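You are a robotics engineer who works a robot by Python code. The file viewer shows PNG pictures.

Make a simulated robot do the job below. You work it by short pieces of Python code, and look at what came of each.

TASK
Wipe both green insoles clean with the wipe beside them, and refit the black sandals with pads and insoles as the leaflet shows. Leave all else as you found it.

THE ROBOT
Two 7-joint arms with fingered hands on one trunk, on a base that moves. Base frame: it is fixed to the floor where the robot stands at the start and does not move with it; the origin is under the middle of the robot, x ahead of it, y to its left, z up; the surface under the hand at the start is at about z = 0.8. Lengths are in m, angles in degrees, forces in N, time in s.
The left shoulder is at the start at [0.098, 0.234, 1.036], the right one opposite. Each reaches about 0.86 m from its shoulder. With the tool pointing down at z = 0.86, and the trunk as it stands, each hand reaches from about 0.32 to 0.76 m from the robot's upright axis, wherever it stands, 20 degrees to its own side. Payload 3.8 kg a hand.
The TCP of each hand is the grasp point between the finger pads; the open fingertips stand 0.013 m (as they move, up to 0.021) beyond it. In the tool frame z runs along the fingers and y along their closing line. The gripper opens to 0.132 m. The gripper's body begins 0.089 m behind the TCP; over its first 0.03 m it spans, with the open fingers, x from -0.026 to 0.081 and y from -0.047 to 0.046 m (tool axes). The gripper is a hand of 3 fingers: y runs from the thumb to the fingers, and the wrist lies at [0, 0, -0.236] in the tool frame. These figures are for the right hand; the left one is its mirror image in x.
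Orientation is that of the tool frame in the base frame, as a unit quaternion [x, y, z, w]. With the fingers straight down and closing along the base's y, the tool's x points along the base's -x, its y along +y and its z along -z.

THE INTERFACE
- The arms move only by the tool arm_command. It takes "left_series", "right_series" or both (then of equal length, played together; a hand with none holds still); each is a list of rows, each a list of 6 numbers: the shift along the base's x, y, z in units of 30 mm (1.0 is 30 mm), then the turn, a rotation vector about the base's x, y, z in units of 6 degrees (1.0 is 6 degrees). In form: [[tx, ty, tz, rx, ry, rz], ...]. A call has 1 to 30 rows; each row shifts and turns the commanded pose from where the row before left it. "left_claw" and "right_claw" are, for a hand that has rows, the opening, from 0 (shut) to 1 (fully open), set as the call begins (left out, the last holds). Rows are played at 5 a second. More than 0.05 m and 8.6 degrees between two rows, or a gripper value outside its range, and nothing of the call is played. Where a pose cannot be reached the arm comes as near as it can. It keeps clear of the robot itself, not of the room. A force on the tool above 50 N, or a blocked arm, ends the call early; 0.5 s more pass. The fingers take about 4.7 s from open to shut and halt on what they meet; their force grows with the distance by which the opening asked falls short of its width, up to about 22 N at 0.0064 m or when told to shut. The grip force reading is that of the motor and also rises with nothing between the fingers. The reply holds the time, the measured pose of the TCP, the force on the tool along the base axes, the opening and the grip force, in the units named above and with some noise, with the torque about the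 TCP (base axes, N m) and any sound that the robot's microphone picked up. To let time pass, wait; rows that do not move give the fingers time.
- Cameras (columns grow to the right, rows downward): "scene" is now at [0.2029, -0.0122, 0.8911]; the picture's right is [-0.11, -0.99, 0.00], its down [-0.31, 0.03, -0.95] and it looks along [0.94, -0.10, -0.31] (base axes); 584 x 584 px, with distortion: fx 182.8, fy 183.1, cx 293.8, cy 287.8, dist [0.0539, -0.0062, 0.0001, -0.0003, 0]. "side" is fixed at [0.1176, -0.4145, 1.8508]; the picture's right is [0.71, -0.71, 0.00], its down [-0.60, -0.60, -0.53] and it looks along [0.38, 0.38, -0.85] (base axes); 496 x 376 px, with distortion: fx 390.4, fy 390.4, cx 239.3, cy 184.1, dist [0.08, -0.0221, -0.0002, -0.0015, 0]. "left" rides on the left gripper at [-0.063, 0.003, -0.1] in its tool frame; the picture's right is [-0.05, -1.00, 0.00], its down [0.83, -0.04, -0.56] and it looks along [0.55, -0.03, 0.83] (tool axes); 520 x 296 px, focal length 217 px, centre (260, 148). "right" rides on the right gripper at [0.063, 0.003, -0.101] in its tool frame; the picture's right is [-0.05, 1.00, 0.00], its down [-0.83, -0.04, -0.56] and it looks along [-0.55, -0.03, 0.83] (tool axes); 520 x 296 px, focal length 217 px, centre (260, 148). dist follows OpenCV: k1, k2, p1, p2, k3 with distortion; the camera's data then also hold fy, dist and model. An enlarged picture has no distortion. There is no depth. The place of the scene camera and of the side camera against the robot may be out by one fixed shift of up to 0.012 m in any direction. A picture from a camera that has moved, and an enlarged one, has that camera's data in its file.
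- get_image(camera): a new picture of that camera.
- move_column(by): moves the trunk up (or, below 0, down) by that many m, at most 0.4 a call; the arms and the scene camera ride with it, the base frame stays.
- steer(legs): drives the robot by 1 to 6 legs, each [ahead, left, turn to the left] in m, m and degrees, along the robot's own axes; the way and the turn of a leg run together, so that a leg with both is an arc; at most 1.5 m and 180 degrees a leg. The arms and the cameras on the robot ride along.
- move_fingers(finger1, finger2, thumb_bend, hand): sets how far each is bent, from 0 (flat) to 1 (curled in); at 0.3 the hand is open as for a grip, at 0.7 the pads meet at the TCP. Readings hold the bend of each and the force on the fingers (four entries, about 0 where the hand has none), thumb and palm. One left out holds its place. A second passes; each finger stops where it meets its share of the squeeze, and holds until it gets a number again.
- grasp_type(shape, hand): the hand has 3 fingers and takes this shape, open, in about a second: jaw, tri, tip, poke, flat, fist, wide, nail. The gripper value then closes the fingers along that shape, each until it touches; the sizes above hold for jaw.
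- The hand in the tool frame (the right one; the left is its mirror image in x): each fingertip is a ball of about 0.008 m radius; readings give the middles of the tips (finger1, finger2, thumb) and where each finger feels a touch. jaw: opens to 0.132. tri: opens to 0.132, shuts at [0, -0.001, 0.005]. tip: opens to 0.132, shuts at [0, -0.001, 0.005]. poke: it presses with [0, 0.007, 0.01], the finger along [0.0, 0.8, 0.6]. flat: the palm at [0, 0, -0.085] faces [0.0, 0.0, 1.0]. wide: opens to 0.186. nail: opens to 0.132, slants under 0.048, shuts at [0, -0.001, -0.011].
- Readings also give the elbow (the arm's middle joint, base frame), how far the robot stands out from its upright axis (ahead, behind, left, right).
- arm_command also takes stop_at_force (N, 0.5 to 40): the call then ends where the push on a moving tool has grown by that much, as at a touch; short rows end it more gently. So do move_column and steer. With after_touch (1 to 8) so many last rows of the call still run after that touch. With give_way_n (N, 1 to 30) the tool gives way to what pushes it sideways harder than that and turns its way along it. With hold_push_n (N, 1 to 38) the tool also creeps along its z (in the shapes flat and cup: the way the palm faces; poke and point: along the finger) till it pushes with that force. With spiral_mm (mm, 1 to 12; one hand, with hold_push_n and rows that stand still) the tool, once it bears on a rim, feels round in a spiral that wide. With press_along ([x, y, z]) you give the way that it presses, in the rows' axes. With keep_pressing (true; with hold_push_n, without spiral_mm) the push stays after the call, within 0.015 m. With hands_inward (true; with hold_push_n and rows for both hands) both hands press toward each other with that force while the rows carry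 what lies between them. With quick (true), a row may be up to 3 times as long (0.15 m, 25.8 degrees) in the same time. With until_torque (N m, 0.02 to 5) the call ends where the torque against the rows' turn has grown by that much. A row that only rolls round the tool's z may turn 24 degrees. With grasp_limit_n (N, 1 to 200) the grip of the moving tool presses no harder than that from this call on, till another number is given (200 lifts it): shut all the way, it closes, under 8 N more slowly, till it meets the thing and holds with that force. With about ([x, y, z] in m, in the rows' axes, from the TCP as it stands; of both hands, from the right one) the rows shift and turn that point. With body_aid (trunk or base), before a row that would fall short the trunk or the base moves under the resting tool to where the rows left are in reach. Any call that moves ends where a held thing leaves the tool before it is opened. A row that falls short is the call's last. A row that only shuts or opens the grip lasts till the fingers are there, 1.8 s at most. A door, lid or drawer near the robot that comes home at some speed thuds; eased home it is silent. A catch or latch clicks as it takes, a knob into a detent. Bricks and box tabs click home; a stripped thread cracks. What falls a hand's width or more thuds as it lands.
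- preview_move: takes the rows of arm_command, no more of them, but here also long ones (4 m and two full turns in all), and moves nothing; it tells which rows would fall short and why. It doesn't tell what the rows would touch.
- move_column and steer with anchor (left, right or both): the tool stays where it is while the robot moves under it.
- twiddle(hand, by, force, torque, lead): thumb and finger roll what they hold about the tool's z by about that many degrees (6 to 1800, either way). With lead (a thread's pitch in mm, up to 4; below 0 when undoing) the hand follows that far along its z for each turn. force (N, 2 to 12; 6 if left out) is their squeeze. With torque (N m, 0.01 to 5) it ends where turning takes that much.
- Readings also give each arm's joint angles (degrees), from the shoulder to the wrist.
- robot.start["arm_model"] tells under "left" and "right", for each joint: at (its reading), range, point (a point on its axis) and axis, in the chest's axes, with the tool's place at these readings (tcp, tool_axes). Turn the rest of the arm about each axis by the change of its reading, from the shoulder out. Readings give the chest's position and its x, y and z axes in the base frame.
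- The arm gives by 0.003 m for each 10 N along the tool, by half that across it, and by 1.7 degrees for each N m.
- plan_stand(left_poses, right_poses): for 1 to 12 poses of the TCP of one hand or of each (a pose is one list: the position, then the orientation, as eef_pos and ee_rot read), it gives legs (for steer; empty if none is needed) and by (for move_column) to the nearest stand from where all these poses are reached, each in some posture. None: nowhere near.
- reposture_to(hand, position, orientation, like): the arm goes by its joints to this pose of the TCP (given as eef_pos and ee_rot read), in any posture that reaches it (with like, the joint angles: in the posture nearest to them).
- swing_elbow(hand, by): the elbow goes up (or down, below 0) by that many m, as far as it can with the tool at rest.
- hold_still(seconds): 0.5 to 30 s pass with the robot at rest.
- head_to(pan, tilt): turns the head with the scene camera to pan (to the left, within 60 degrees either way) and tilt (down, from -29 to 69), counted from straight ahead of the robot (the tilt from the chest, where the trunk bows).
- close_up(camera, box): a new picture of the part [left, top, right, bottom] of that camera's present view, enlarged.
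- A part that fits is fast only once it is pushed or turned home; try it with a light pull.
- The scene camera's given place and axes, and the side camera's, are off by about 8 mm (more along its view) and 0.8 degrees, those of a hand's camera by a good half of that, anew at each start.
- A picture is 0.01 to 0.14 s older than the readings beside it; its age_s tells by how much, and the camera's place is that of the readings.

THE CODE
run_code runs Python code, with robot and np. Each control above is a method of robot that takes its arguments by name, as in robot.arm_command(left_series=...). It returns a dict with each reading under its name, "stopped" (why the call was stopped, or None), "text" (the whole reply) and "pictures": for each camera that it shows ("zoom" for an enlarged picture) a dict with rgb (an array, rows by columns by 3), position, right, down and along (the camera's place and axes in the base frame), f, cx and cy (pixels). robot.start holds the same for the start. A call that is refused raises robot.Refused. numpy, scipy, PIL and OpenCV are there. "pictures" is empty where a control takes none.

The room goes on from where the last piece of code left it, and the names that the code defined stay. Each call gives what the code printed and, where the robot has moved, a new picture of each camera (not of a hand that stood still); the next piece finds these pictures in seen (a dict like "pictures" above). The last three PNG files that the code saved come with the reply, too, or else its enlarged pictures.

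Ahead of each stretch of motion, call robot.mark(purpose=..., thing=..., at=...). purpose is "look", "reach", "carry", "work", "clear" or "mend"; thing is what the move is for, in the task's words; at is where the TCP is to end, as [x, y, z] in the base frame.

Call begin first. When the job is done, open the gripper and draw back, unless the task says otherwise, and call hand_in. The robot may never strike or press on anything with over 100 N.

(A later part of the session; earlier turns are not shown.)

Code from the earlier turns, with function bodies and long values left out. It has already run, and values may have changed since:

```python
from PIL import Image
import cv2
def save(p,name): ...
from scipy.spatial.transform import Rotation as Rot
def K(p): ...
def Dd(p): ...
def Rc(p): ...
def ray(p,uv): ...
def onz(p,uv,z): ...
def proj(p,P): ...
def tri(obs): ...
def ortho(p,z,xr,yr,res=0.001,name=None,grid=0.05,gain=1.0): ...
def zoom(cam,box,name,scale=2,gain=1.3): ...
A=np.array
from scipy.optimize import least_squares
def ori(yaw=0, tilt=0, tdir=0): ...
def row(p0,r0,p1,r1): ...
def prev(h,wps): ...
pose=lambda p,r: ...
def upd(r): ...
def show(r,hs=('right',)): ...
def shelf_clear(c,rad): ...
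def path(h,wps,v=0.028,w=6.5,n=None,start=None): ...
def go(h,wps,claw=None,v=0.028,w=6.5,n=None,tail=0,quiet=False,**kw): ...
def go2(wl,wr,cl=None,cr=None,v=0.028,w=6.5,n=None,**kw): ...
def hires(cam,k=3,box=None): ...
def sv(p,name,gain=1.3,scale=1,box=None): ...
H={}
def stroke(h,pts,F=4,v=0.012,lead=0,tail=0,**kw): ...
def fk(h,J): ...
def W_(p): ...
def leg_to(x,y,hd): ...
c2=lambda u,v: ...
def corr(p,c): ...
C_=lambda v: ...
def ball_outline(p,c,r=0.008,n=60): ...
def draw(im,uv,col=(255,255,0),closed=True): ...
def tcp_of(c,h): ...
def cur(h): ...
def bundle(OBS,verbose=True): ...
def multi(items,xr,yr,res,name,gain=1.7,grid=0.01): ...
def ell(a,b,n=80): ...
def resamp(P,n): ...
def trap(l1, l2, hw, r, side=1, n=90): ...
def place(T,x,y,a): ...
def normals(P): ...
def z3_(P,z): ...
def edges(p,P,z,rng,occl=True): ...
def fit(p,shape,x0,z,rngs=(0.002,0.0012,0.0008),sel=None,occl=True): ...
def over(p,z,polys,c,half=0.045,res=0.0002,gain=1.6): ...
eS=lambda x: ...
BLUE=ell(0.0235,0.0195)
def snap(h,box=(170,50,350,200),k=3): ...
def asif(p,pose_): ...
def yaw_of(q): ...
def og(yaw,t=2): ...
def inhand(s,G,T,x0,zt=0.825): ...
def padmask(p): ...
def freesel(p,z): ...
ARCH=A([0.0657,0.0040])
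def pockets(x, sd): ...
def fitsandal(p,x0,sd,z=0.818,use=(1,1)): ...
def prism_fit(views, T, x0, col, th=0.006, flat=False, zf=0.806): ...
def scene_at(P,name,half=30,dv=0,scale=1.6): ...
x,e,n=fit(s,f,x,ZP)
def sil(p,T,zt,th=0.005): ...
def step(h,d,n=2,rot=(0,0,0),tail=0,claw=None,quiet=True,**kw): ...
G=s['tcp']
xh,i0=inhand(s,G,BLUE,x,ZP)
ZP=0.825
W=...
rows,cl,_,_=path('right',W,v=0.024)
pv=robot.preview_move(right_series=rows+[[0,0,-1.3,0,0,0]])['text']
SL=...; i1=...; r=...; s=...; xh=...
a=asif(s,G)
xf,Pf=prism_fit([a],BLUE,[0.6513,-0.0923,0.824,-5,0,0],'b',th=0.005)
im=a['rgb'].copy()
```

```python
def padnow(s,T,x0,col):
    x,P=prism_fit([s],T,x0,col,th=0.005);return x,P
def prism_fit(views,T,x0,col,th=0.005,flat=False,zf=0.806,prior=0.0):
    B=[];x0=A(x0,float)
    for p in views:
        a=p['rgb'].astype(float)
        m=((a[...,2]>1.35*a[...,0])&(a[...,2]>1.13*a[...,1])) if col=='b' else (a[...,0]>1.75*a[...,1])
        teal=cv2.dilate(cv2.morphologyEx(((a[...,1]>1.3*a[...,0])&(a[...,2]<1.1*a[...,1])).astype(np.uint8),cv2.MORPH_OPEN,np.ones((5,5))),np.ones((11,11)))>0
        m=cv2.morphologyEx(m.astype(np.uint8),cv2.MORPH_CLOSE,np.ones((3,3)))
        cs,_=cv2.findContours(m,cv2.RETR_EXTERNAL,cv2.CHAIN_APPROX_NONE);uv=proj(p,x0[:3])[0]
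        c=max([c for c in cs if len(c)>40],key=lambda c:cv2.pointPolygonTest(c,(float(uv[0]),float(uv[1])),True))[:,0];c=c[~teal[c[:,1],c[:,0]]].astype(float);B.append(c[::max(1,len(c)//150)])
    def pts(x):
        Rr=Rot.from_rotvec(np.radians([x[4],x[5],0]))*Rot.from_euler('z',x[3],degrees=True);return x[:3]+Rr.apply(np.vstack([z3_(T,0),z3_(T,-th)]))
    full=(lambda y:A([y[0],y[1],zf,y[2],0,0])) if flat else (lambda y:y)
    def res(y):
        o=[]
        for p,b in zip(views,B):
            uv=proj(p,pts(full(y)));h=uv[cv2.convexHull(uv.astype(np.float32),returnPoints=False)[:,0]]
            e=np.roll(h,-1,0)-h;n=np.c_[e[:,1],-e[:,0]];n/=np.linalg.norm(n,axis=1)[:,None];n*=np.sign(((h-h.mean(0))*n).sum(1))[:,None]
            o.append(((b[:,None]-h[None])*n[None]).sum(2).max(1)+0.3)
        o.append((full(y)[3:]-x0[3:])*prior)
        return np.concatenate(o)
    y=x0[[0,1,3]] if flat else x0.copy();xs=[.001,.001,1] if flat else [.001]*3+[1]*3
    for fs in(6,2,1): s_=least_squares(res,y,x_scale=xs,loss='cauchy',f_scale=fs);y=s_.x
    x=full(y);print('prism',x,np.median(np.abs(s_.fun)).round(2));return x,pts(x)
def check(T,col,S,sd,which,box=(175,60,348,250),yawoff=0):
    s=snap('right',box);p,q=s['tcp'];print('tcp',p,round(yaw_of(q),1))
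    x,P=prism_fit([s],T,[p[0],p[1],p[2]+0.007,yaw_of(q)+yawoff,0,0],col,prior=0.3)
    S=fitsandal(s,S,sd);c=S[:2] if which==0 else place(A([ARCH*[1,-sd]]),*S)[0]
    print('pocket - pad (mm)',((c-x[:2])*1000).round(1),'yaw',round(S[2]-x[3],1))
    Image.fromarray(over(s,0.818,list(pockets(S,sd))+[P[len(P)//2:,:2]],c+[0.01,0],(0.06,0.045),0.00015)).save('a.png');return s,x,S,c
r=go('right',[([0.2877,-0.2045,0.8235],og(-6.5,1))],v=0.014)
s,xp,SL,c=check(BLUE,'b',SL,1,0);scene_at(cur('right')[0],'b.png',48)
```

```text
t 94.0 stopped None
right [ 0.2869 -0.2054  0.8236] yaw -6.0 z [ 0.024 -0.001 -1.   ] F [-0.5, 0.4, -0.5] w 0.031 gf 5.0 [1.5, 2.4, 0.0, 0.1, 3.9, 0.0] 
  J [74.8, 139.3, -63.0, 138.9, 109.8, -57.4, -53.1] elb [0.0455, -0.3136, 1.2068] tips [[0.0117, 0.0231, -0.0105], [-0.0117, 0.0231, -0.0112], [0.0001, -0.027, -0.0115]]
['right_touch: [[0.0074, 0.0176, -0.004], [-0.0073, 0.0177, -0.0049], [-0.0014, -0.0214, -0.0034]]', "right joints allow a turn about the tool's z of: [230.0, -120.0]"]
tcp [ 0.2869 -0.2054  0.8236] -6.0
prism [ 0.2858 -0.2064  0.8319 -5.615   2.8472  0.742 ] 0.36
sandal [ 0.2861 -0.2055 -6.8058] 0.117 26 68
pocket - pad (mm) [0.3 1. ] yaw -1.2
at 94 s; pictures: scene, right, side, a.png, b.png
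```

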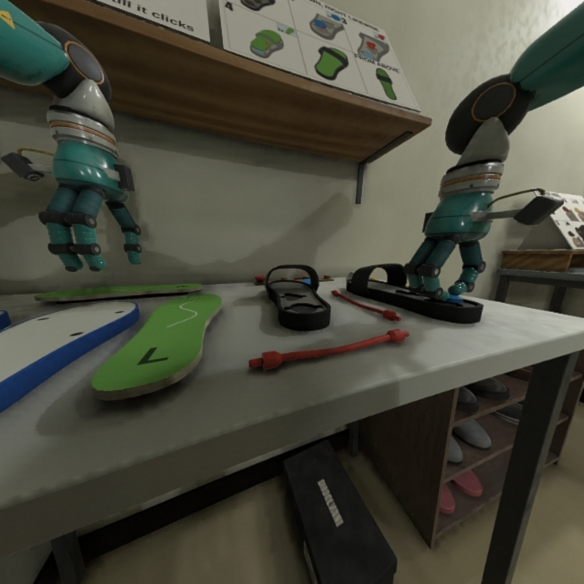

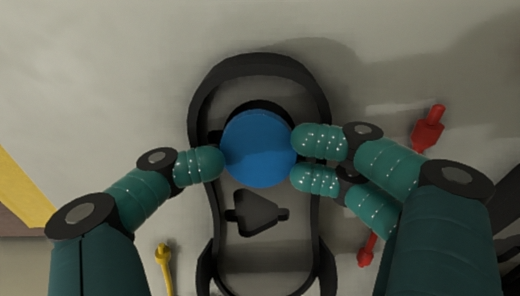

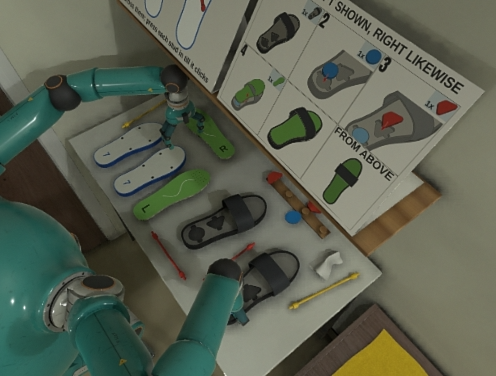

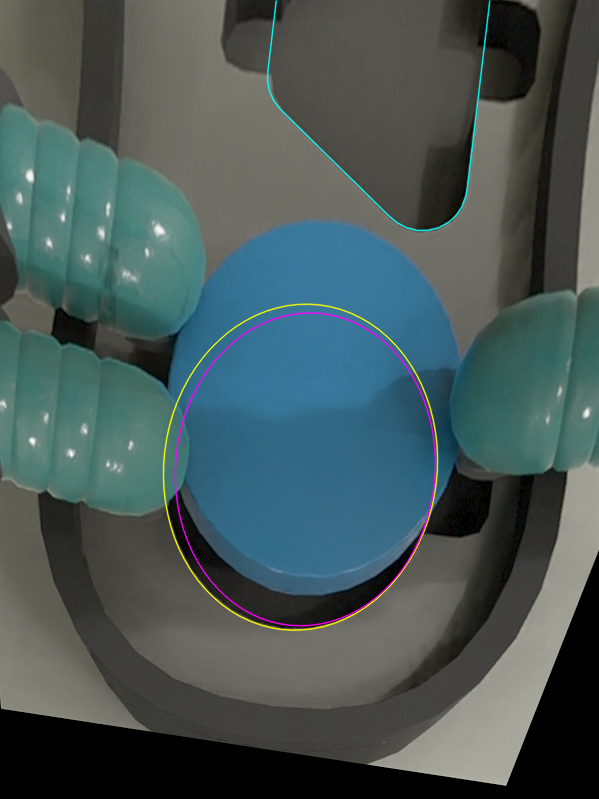

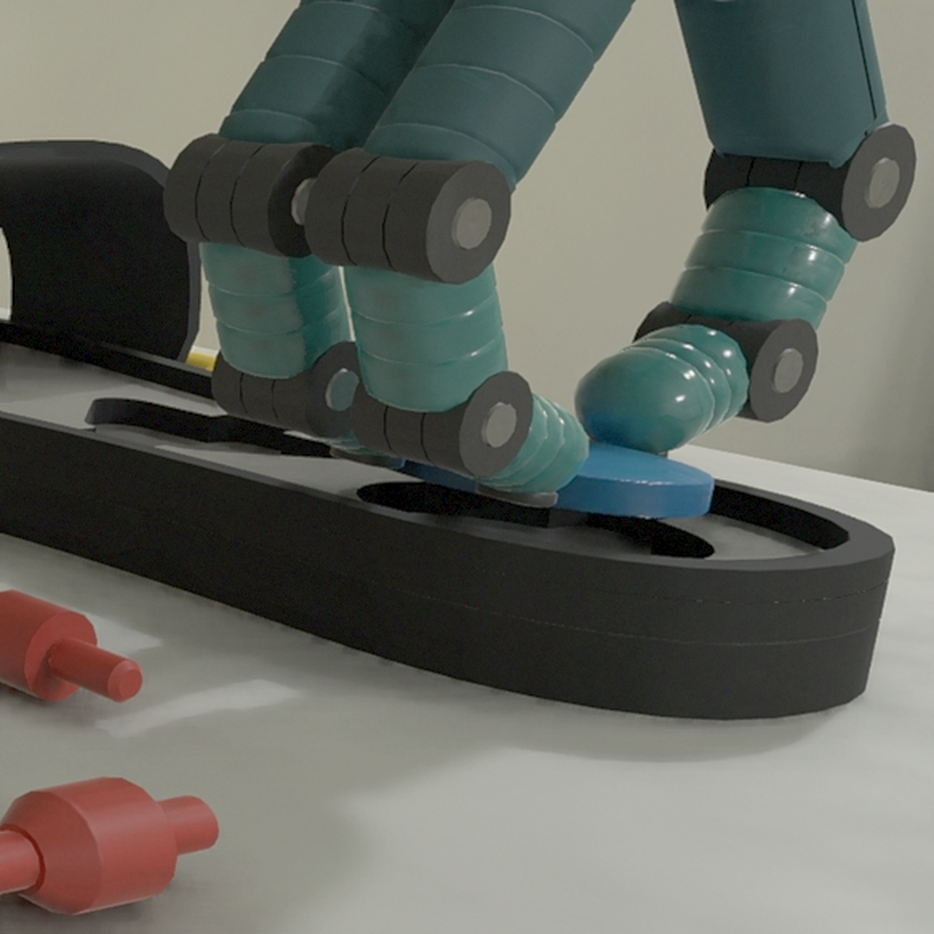

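```python
r=step('right',[0.0001,0.0009,-0.007],n=3,stop_at_force=2)
s,xp,SL,c=check(BLUE,'b',SL,1,0);scene_at(cur('right')[0],'b.png',48)
```

```text
t 95.4 stopped in row 3 (right hand): the force on the tool changed by as much as was asked; the commanded pose now lies on the row's line, as far along as the tool got [ 0.2873 -0.2026  0.8181] F [0.9, -0.8, 0.9] w 0.031 [1.6, 2.7, 0.0, 0.0, 4.7, 0.1]
tcp [ 0.2873 -0.2026  0.8181] -6.0
prism [ 0.2863 -0.2033  0.8264 -1.5433 -0.2753  0.8106] 0.43
sandal [ 0.2872 -0.2048 -6.6823] 0.042 17 68
pocket - pad (mm) [ 0.9 -1.5] yaw -5.1
at 95 s; pictures: scene, right, side, a.png, b.png
```

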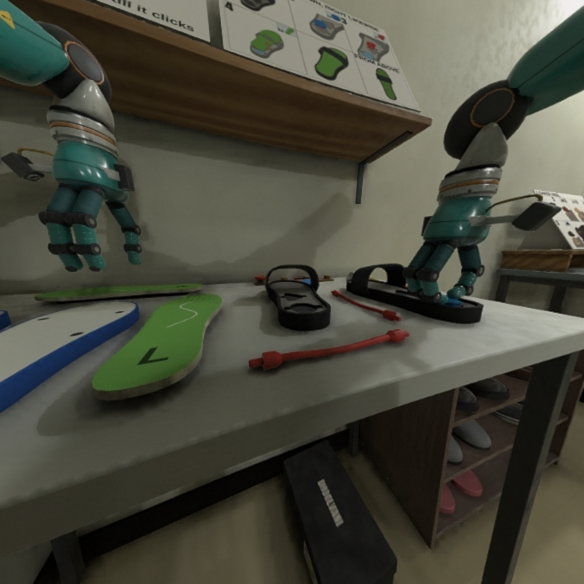

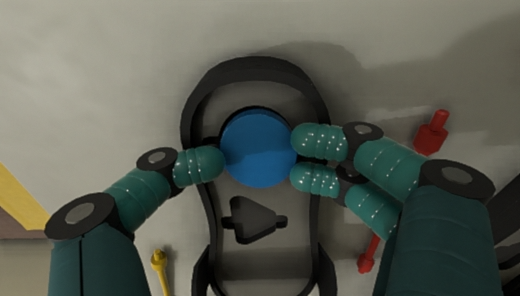

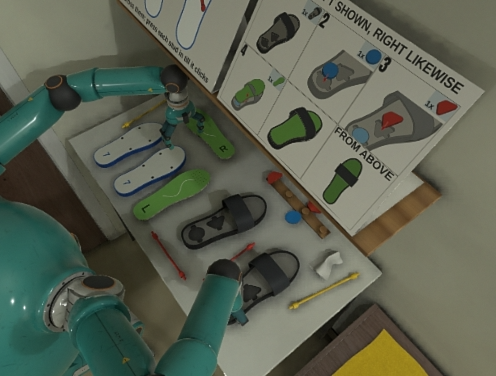

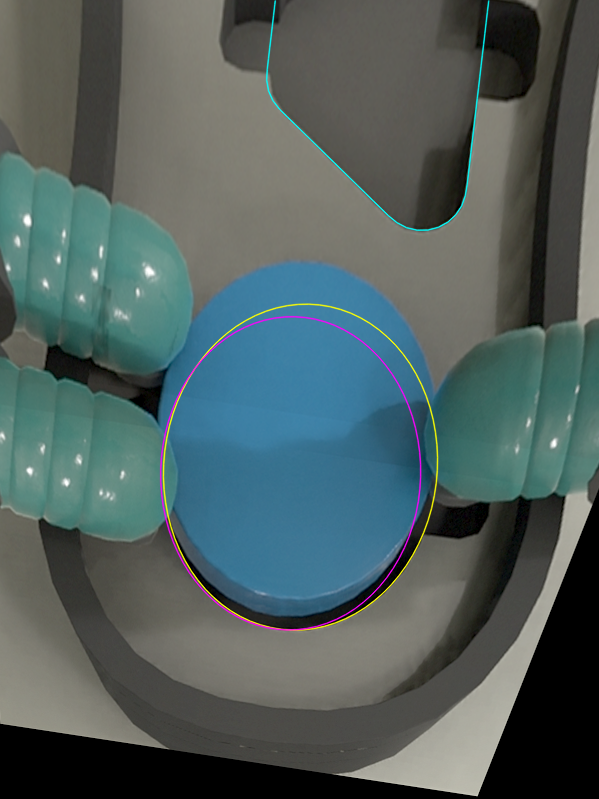

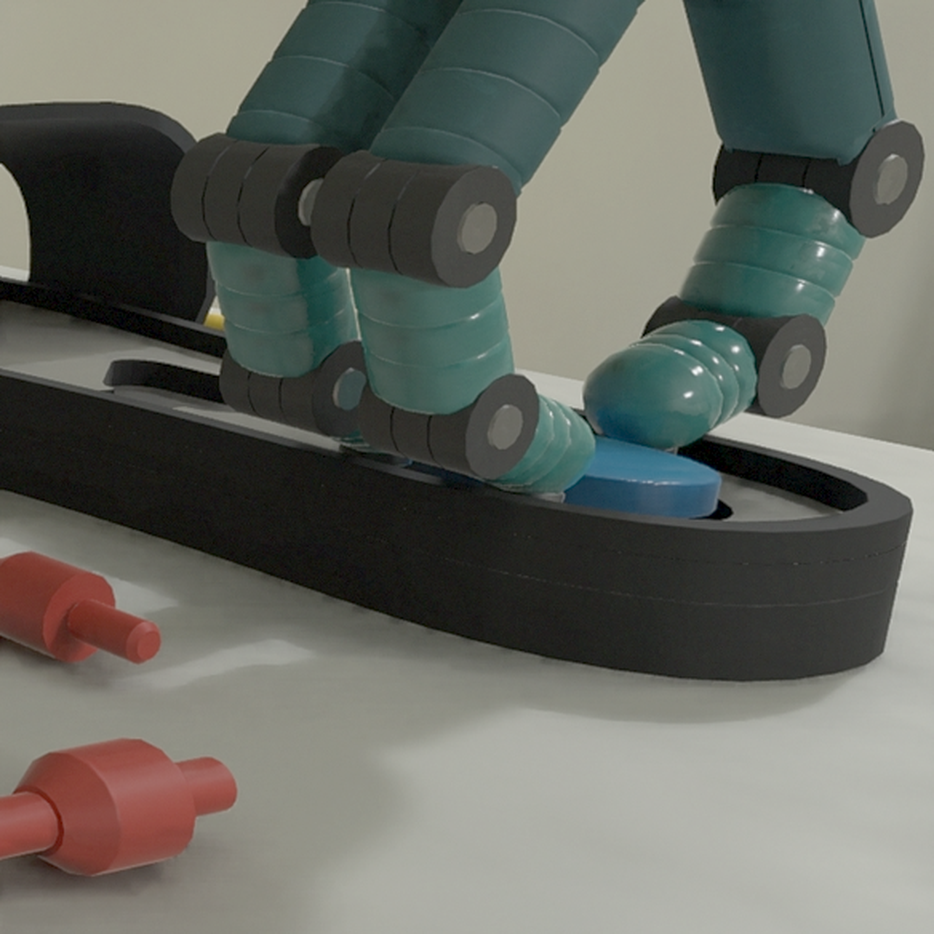

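```python
r=step('right',[0.0002,-0.0014,0.0004],n=2,rot=(0,0,-1.5))
s,xp,SL,c=check(BLUE,'b',SL,1,0)
```

```text
t 96.3 None [ 0.2869 -0.2062  0.8182] F [-0.2, -0.2, -0.3] w 0.0309 [1.5, 3.0, 0.1, 0.0, 4.6, 0.0]
tcp [ 0.2869 -0.2062  0.8182] -7.8
prism [ 0.2857 -0.2065  0.8268 -5.6754  0.1379  0.5569] 0.55
sandal [ 0.286  -0.2066 -6.9755] 0.184 22 68
pocket - pad (mm) [ 0.3 -0.1] yaw -1.3
at 96 s; pictures: scene, side, a.png
```

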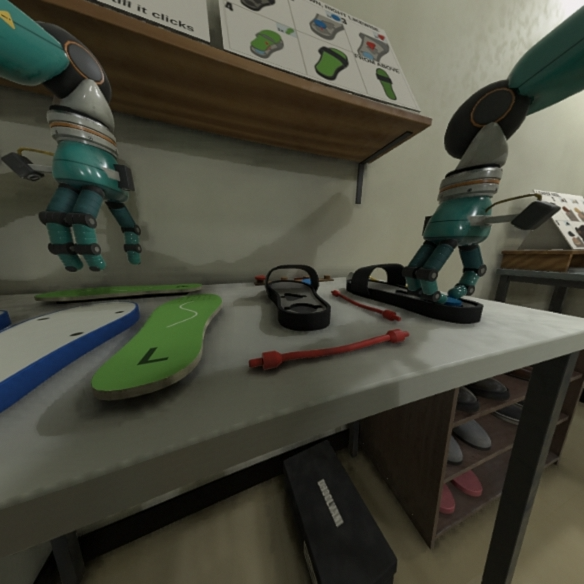

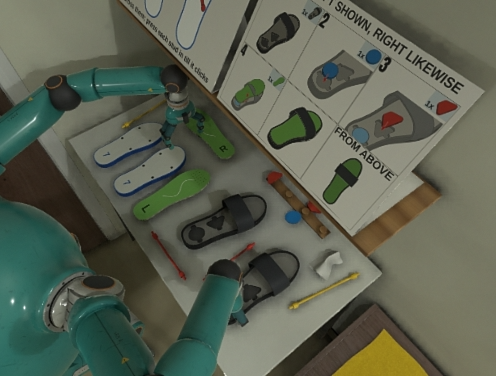

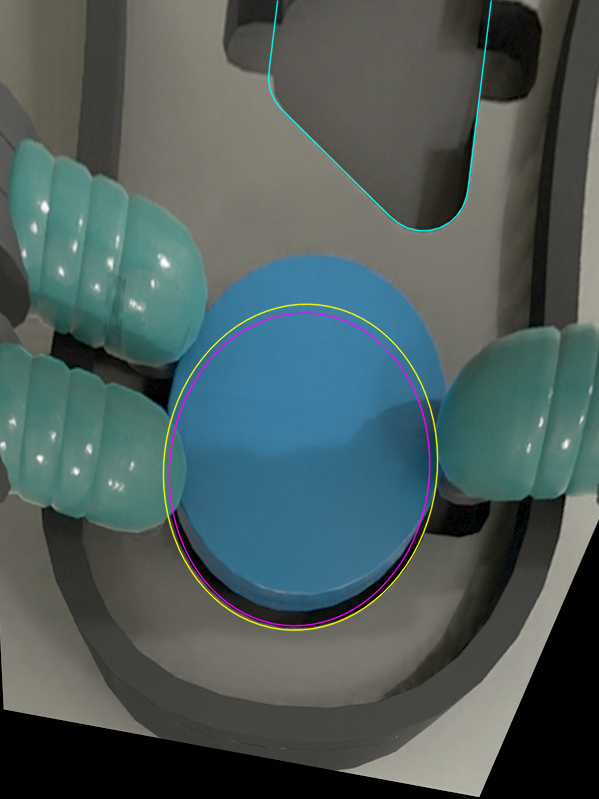

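```python
robot.mark(purpose='clear',thing='blue heel pad',at=[0.287,-0.206,0.845])
r=step('right',[0,0,0],n=3,claw=0.285)
r=step('right',[0,0,0.02],n=3)
s=snap('right',(175,30,348,220));sv(s,'a.png',1.6,1.5);scene_at([0.287,-0.206,0.82],'b.png',48)
```

```text
t 97.6 None [ 0.287  -0.2063  0.8183] F [0.6, 0.0, 0.9] w 0.0369 [0.6, 0.0, 0.0, 0.1, 0.3, 0.0]
t 98.7 None [ 0.2869 -0.2065  0.8386] F [0.4, 0.3, 0.1] w 0.0379 [0.0, 0.0, 0.0, 0.0, 0.1, 0.0]
at 99 s; pictures: scene, right, side, a.png, b.png
```

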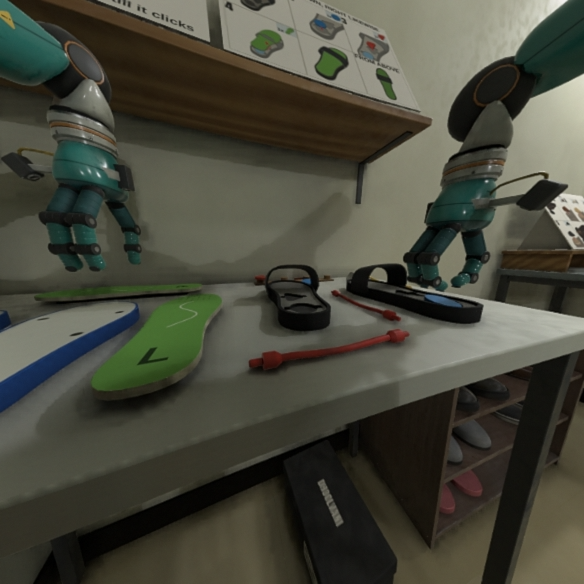

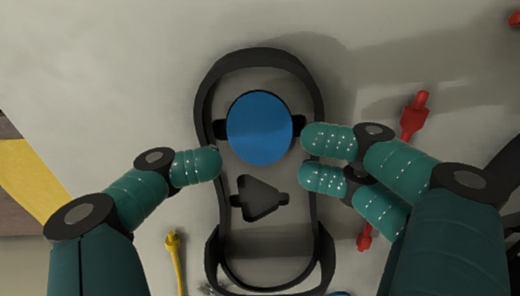

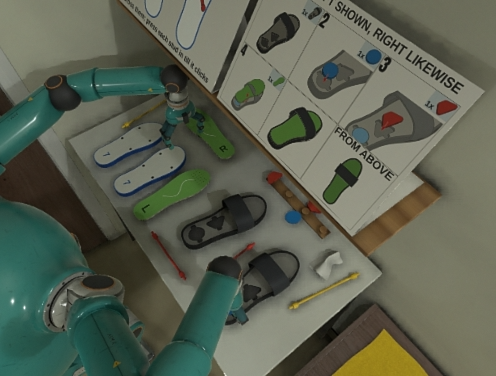

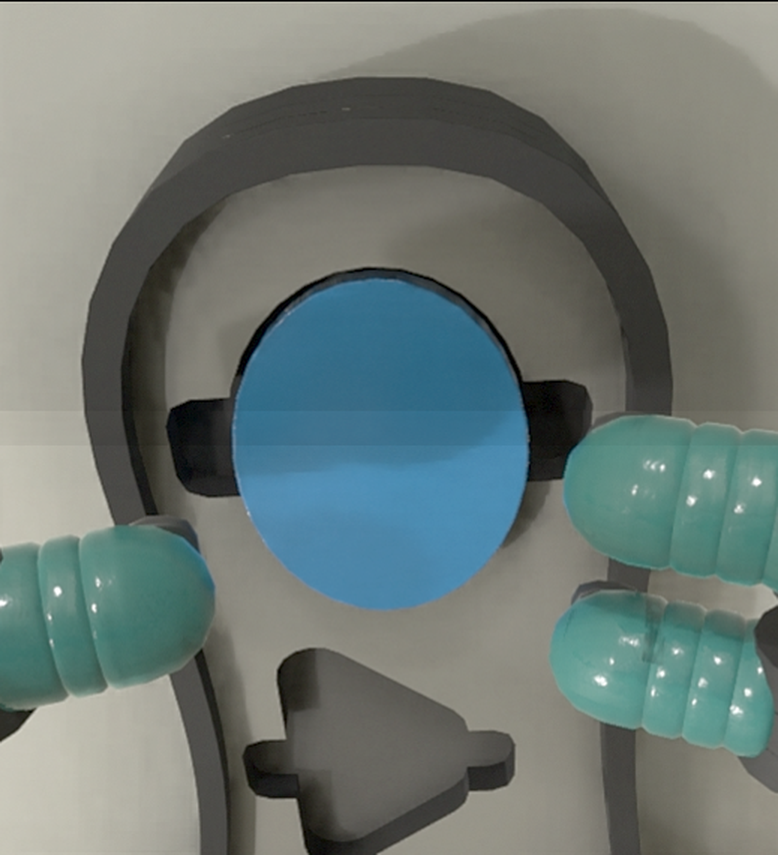

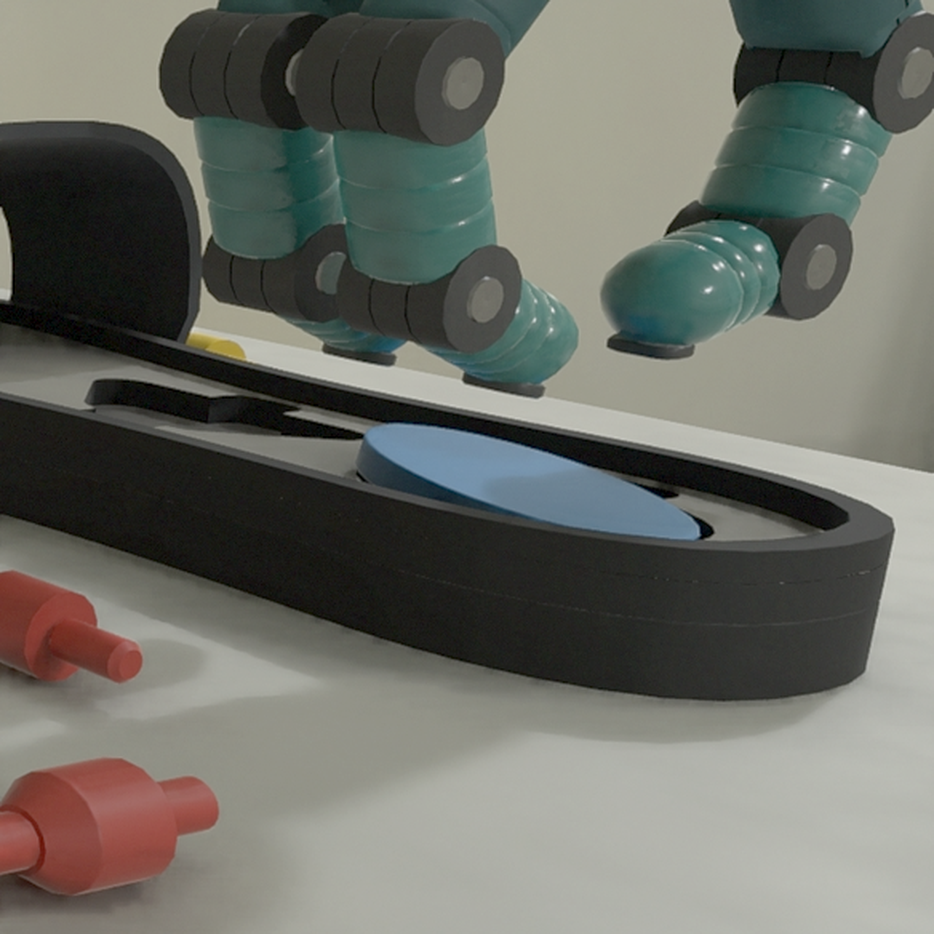

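```python
robot.mark(purpose='work',thing='blue heel pad',at=[0.287,-0.207,0.817])
r=go('right',[([0.290,-0.2095,0.827],og(-7,1))],claw=0.1,n=8,quiet=True,grasp_limit_n=200);print(r['right_gripper_width'],cur('right')[0])
r=step('right',[0,0,-0.009],n=3,stop_at_force=1.5)
r=step('right',[-0.004,0.001,0],n=4,tail=3,hold_push_n=3,quiet=False)
s=snap('right',(175,30,348,220));sv(s,'a.png',1.6,1.5);scene_at([0.287,-0.206,0.82],'b.png',48)
```

```text
0.0129 [ 0.2896 -0.2083  0.8284]
t 101.7 stopped in row 3 (right hand): the force on the tool changed by as much as was asked; the commanded pose now lies on the row's line, as far along as the tool got [ 0.2895 -0.2091  0.8197] F [-0.1, -0.5, 0.3] w 0.0133 [0.1, 0.1, 0.0, 0.1, 0.0, 0.0]
t 103.5 stopped None
right [ 0.2863 -0.2073  0.8156] yaw -7.0 z [ 0.018 -0.006 -1.   ] F [-1.0, 0.8, 3.2] w 0.0135 gf 0.1 [0.0, 0.0, 0.1, 0.0, 2.3, 0.0] 
  J [73.3, 138.5, -63.4, 138.7, 108.5, -56.3, -51.7] elb [0.05, -0.3136, 1.2043] tips [[0.0122, 0.015, -0.0109], [-0.0124, 0.0134, -0.0108], [0.0002, -0.0156, -0.0116]]
['left_mean force: [-0.4, 0.26, 0.06]', 'right_mean force: [-0.18, -0.25, 0.61]', 'right_touch: [-, -, [0.0002, -0.0315, -0.0072]]', "right joints allow a turn about the tool's z of: [230.0, -120.0]"]
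at 103 s; pictures: scene, right, side, a.png, b.png
```

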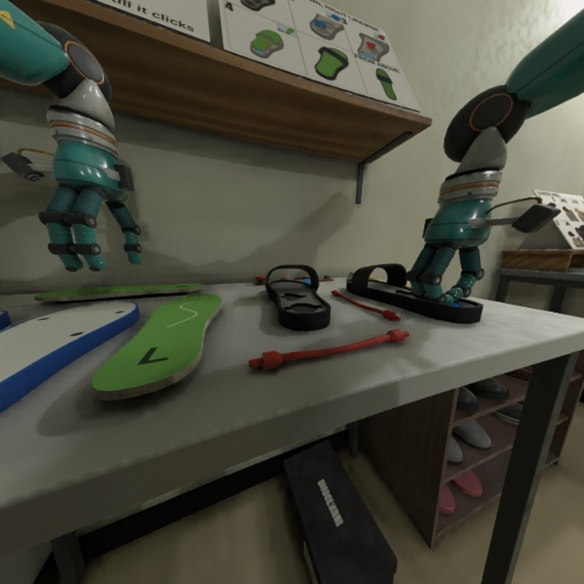

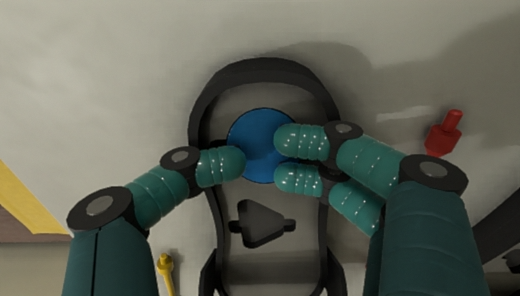

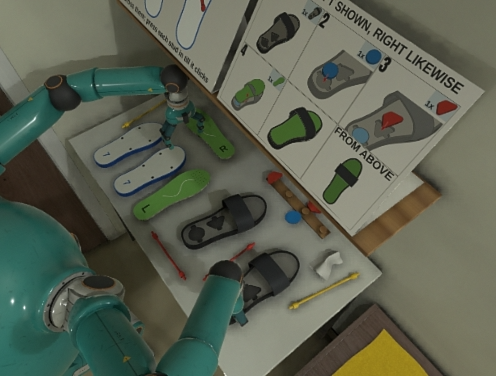

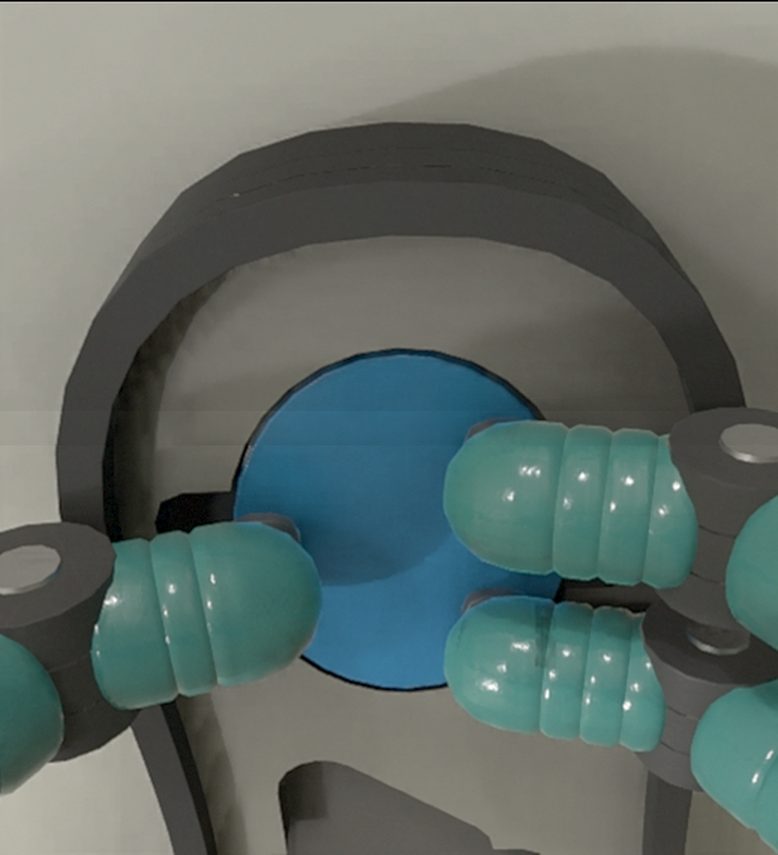

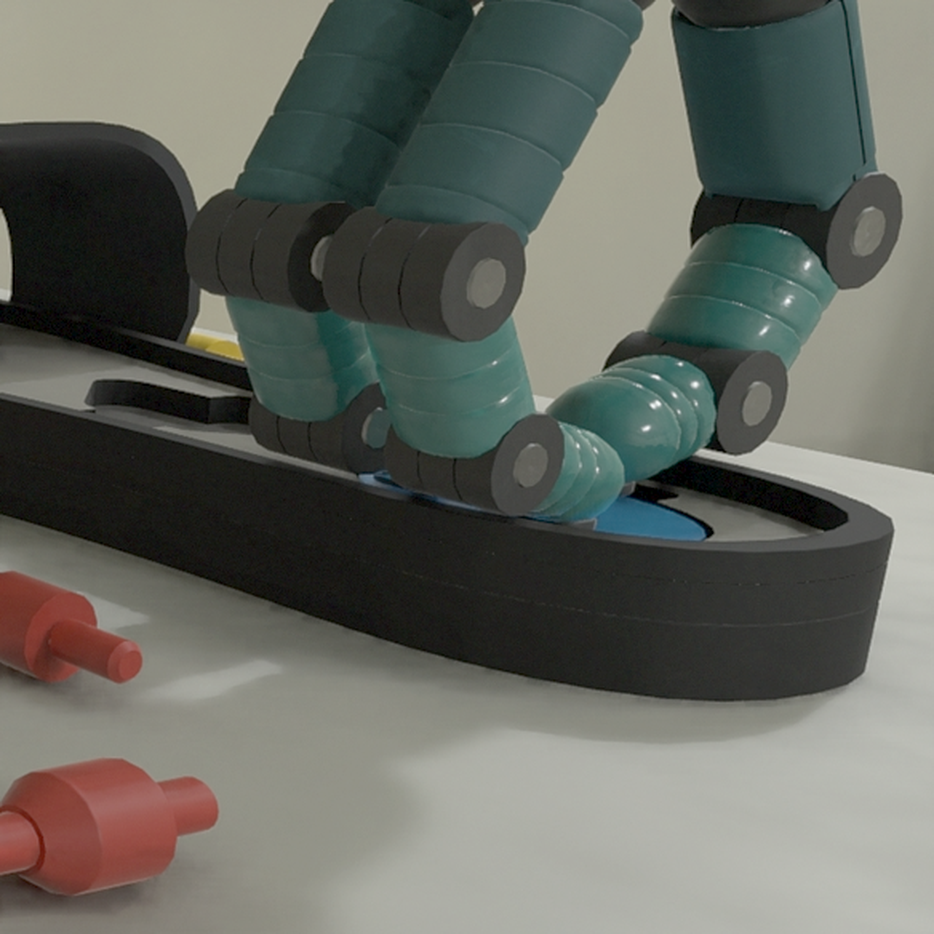

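```python
robot.mark(purpose='mend',thing='blue heel pad',at=[0.599,-0.149,0.80])
r=go('right',[([0.292,-0.205,0.85],og(-7,1))],claw=0.355,quiet=True)
s=snap('right',(215,60,305,160),5);H['p1']=s
xa,e,n=fit(s,eS,[0.2868,-0.206,-7,0.0232,0.0192],0.818,rngs=(0.0012,0.0006,0.0005));print(xa,e,n)
Image.fromarray(over(s,0.818,[eS(xa)],xa,0.032,0.00007)).save('a.png')
x_,_=prism_fit([s],BLUE,[xa[0],xa[1],0.818,-7,0,0],'b',th=1e-5,prior=1)
r=go('right',[([0.345,-0.18,0.888],og(-7,1)),([0.45,-0.145,0.89],og(-8,6))])
```

```text
[ 0.2866 -0.2059 -6.9294  0.0238  0.0198] 0.034767203341689014 78
prism [ 0.2848 -0.2056  0.8215 -7.2768 -0.2215 -0.7352] 0.55
t 106.7 stopped None
right [ 0.452  -0.1458  0.8892] yaw -7.8 z [ 0.096 -0.012 -0.995] F [-0.3, 0.9, -0.3] w 0.0482 gf 0.1 [0.0, 0.0, 0.0, 0.0, 0.1, 0.0] 
  J [75.3, 100.8, -30.4, 112.6, 99.5, -93.6, -36.9] elb [0.2006, -0.3312, 1.0813] tips [[0.0126, 0.0309, -0.0113], [-0.0123, 0.0301, -0.0109], [0.0, -0.0318, -0.0111]]
["right joints allow a turn about the tool's z of: [210.0, -130.0]"]
at 107 s; pictures: scene, right, side, a.png
```

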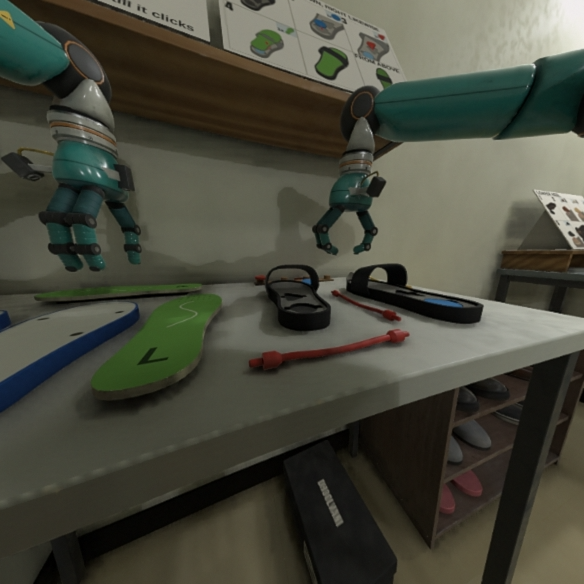

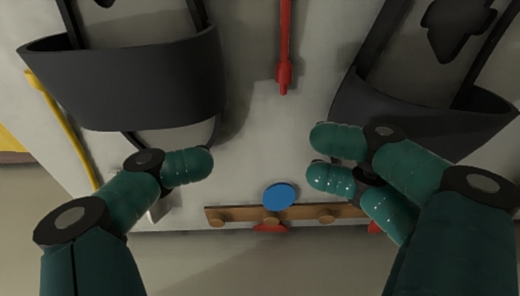

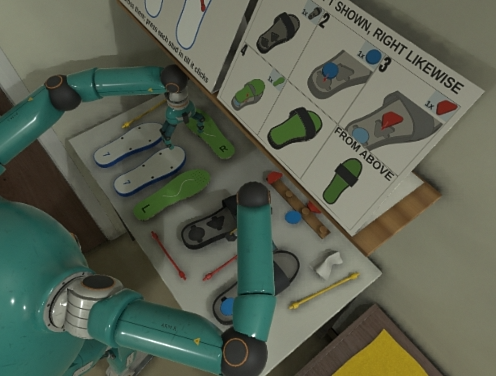

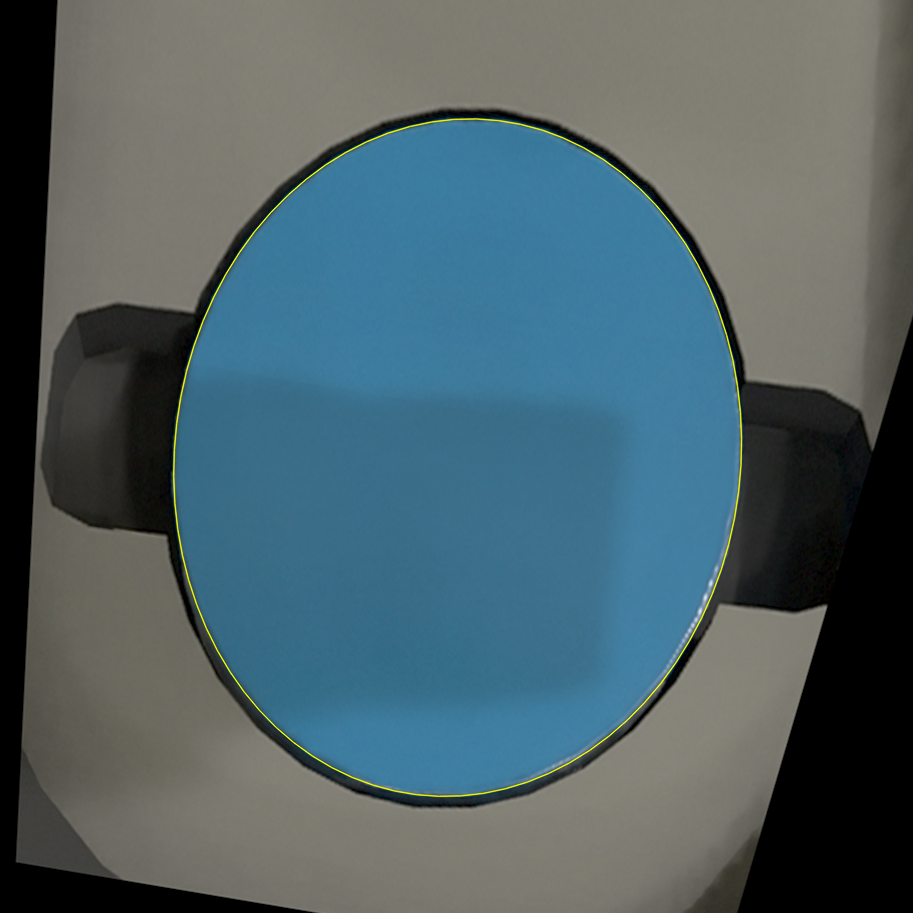

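```python
BLUE=ell(0.0238,0.0198);RED={s:trap(0.0217,0.0075,0.0152,0.006,s) for s in(1,-1)}
r=go('right',[([0.555,-0.147,0.878],og(-9,5)),([0.600,-0.149,0.832],og(-10,0))])
s=snap('right',(175,50,348,240));H['q1']=s;sv(s,'a.png',1.5,1.5)
xb,Pb=prism_fit([s,C_('ms')],BLUE,[0.602,-0.149,0.809,-42,0,-7],'b')
xr,Pr=prism_fit([s,C_('m1'),C_('ms')],RED[1],[0.671,-0.168,0.809,72,2,12],'r')
print(s['tcp'][0])
```

```text
t 108.6 stopped None
right [ 0.5981 -0.15    0.8337] yaw -10.0 z [ 0.005  0.001 -1.   ] F [-0.5, 0.5, 0.1] w 0.0482 gf 0.1 [0.1, 0.0, 0.0, 0.0, 0.0, 0.0] 
  J [92.5, 71.3, -42.2, 68.4, 80.3, -102.3, -55.7] elb [0.3202, -0.2438, 1.0093] tips [[0.0126, 0.0309, -0.0113], [-0.0123, 0.0301, -0.0109], [0.0, -0.0318, -0.0111]]
["right joints allow a turn about the tool's z of: [230.0, -110.0]"]
prism [  0.6012  -0.1507   0.8149 -35.0081   2.7874   1.968 ] 1.17
prism [ 0.6705 -0.1682  0.8112 72.2622  0.9114 10.8883] 1.11
[ 0.5981 -0.15    0.8337]
at 109 s; pictures: scene, right, side, a.png
```

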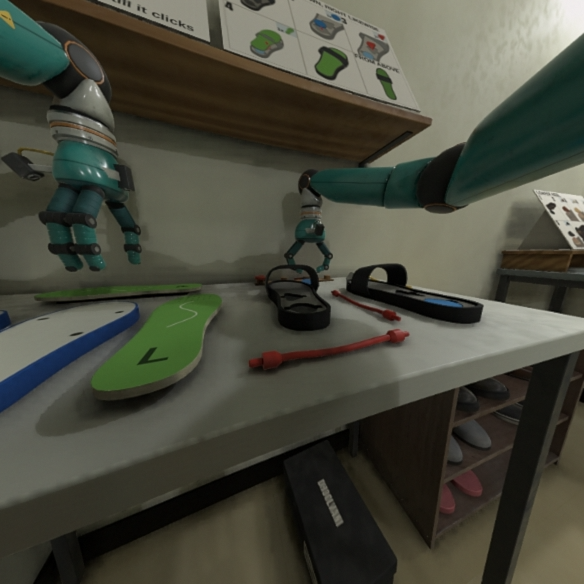

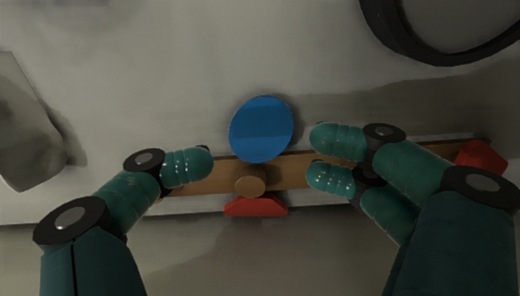

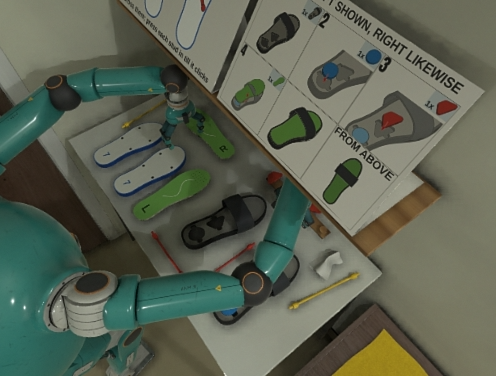

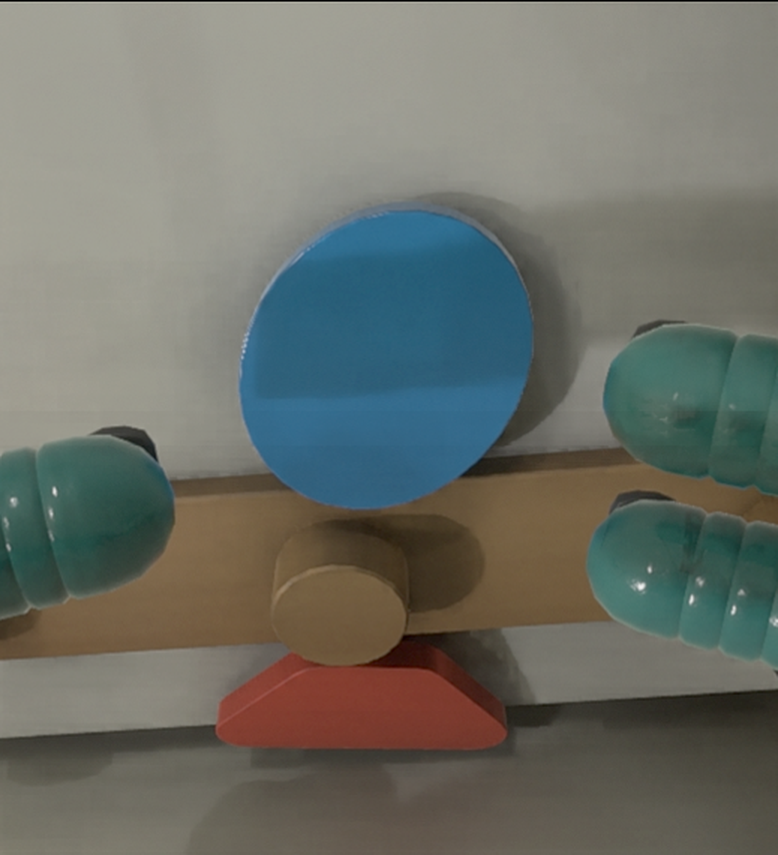

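```python
multi([(s,0.8095),(s,0.8065)],(0.565,0.715),(-0.21,-0.09),0.0002,'a.png',gain=1.4)
print(onz(s,A([[180,497],[250,492],[480,476],[620,466]])/1.5,0.8065))
print(onz(s,A([[180,480],[250,476],[500,460],[620,449]])/1.5,0.8005))
```

```text
[[ 0.6201 -0.1882  0.8065]
 [ 0.6216 -0.177   0.8065]
 [ 0.6266 -0.1408  0.8065]
 [ 0.6295 -0.1191  0.8065]]
[[ 0.621  -0.1896  0.8005]
 [ 0.6227 -0.1781  0.8005]
 [ 0.6286 -0.1373  0.8005]
 [ 0.6308 -0.1179  0.8005]]
at 109 s; pictures: a.png
```

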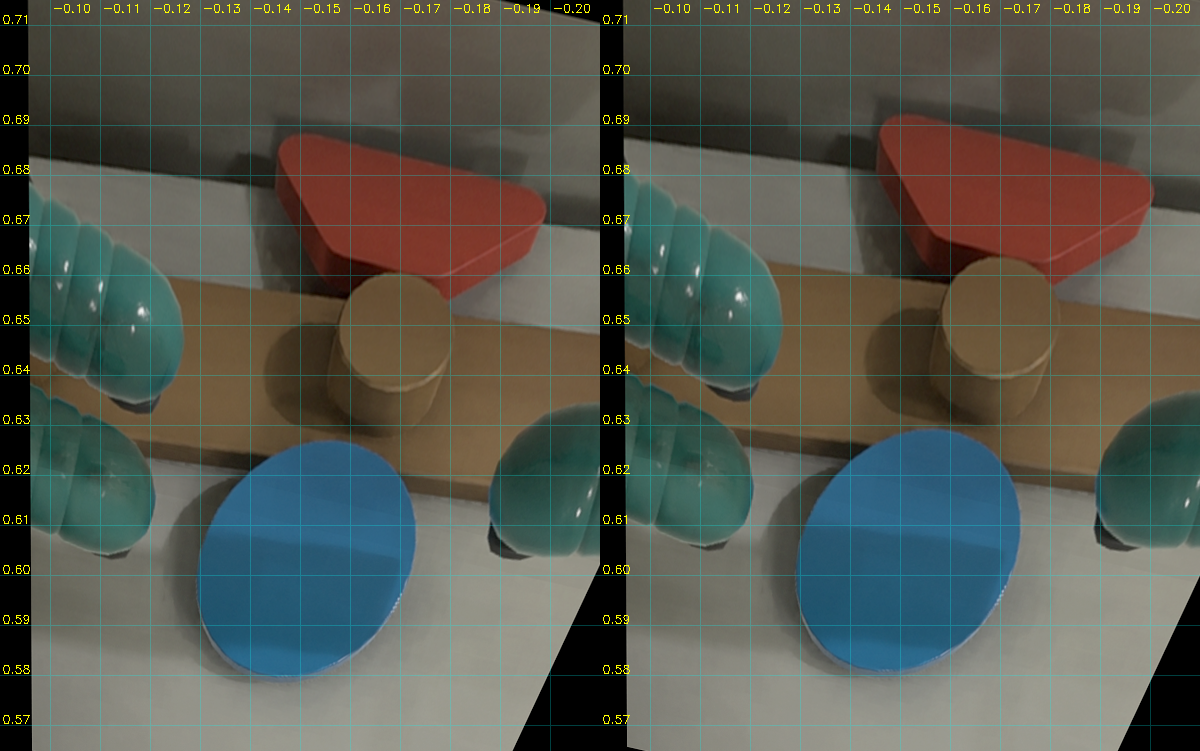

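```python
r=go('right',[([0.6012,-0.1515,0.808],og(-12,0))],v=0.012,quiet=True);print(cur('right')[0],r['right_force'])
r=step('right',[0,0,-0.012],n=4,stop_at_force=2)
if cur('right')[0][2]<0.802:
    r=step('right',[0,0,0],n=3,claw=0.0,grasp_limit_n=2,hold_push_n=2,quiet=False)
    r=step('right',[-0.014,0.001,0],n=4,hold_push_n=2,quiet=False)
s=snap('right',(175,70,348,210));sv(s,'a.png',1.5,1.5);zoom('side',[262,180,345,242],'b.png')
```

```text
[ 0.6015 -0.1496  0.8072] [0.4, 0.2, 0.3]
t 111.5 stopped in row 4 (right hand): the force on the tool changed by as much as was asked; the commanded pose now lies on the row's line, as far along as the tool got [ 0.6007 -0.1508  0.7979] F [-0.1, -1.3, 0.3] w 0.0482 [0.0, 0.2, 0.1, 0.0, 0.2, 0.1]
t 112.9 stopped None
right [ 0.6007 -0.1506  0.7976] yaw -12.2 z [ 0.002  0.004 -1.   ] F [0.3, -0.7, 1.7] w 0.0358 gf 1.8 [1.8, 1.7, 0.0, 0.0, 1.5, 0.1] 
  J [89.0, 70.0, -42.2, 67.8, 79.2, -98.8, -54.1] elb [0.3214, -0.243, 0.9923] tips [[0.012, 0.026, -0.0111], [-0.0116, 0.025, -0.0108], [0.0001, -0.0286, -0.012]]
['left_mean force: [-0.35, -0.41, -0.03]', 'right_mean force: [-0.09, 0.08, 1.91]', 'right_touch: [[0.0104, 0.0198, -0.0067], [-0.0101, 0.0198, -0.0073], [-0.0013, -0.0214, -0.0112]]', "right joints allow a turn about the tool's z of: [230.0, -110.0]"]
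t 114.2 stopped None
right [ 0.5869 -0.1491  0.7965] yaw -12.2 z [ 0.003  0.005 -1.   ] F [0.9, -0.7, 3.1] w 0.036 gf 1.9 [1.8, 1.8, 0.0, 0.0, 1.8, 0.1] 
  J [86.6, 72.2, -41.1, 72.9, 80.6, -98.6, -51.4] elb [0.3101, -0.2535, 0.9907] tips [[0.012, 0.026, -0.0111], [-0.0116, 0.025, -0.0108], [0.0001, -0.0286, -0.012]]
['right_touch: [[0.0108, 0.0198, -0.006], [-0.0108, 0.02, -0.0064], [-0.0008, -0.0234, -0.0086]]', "right joints allow a turn about the tool's z of: [230.0, -120.0]"]
at 114 s; pictures: scene, right, side, a.png, b.png
```

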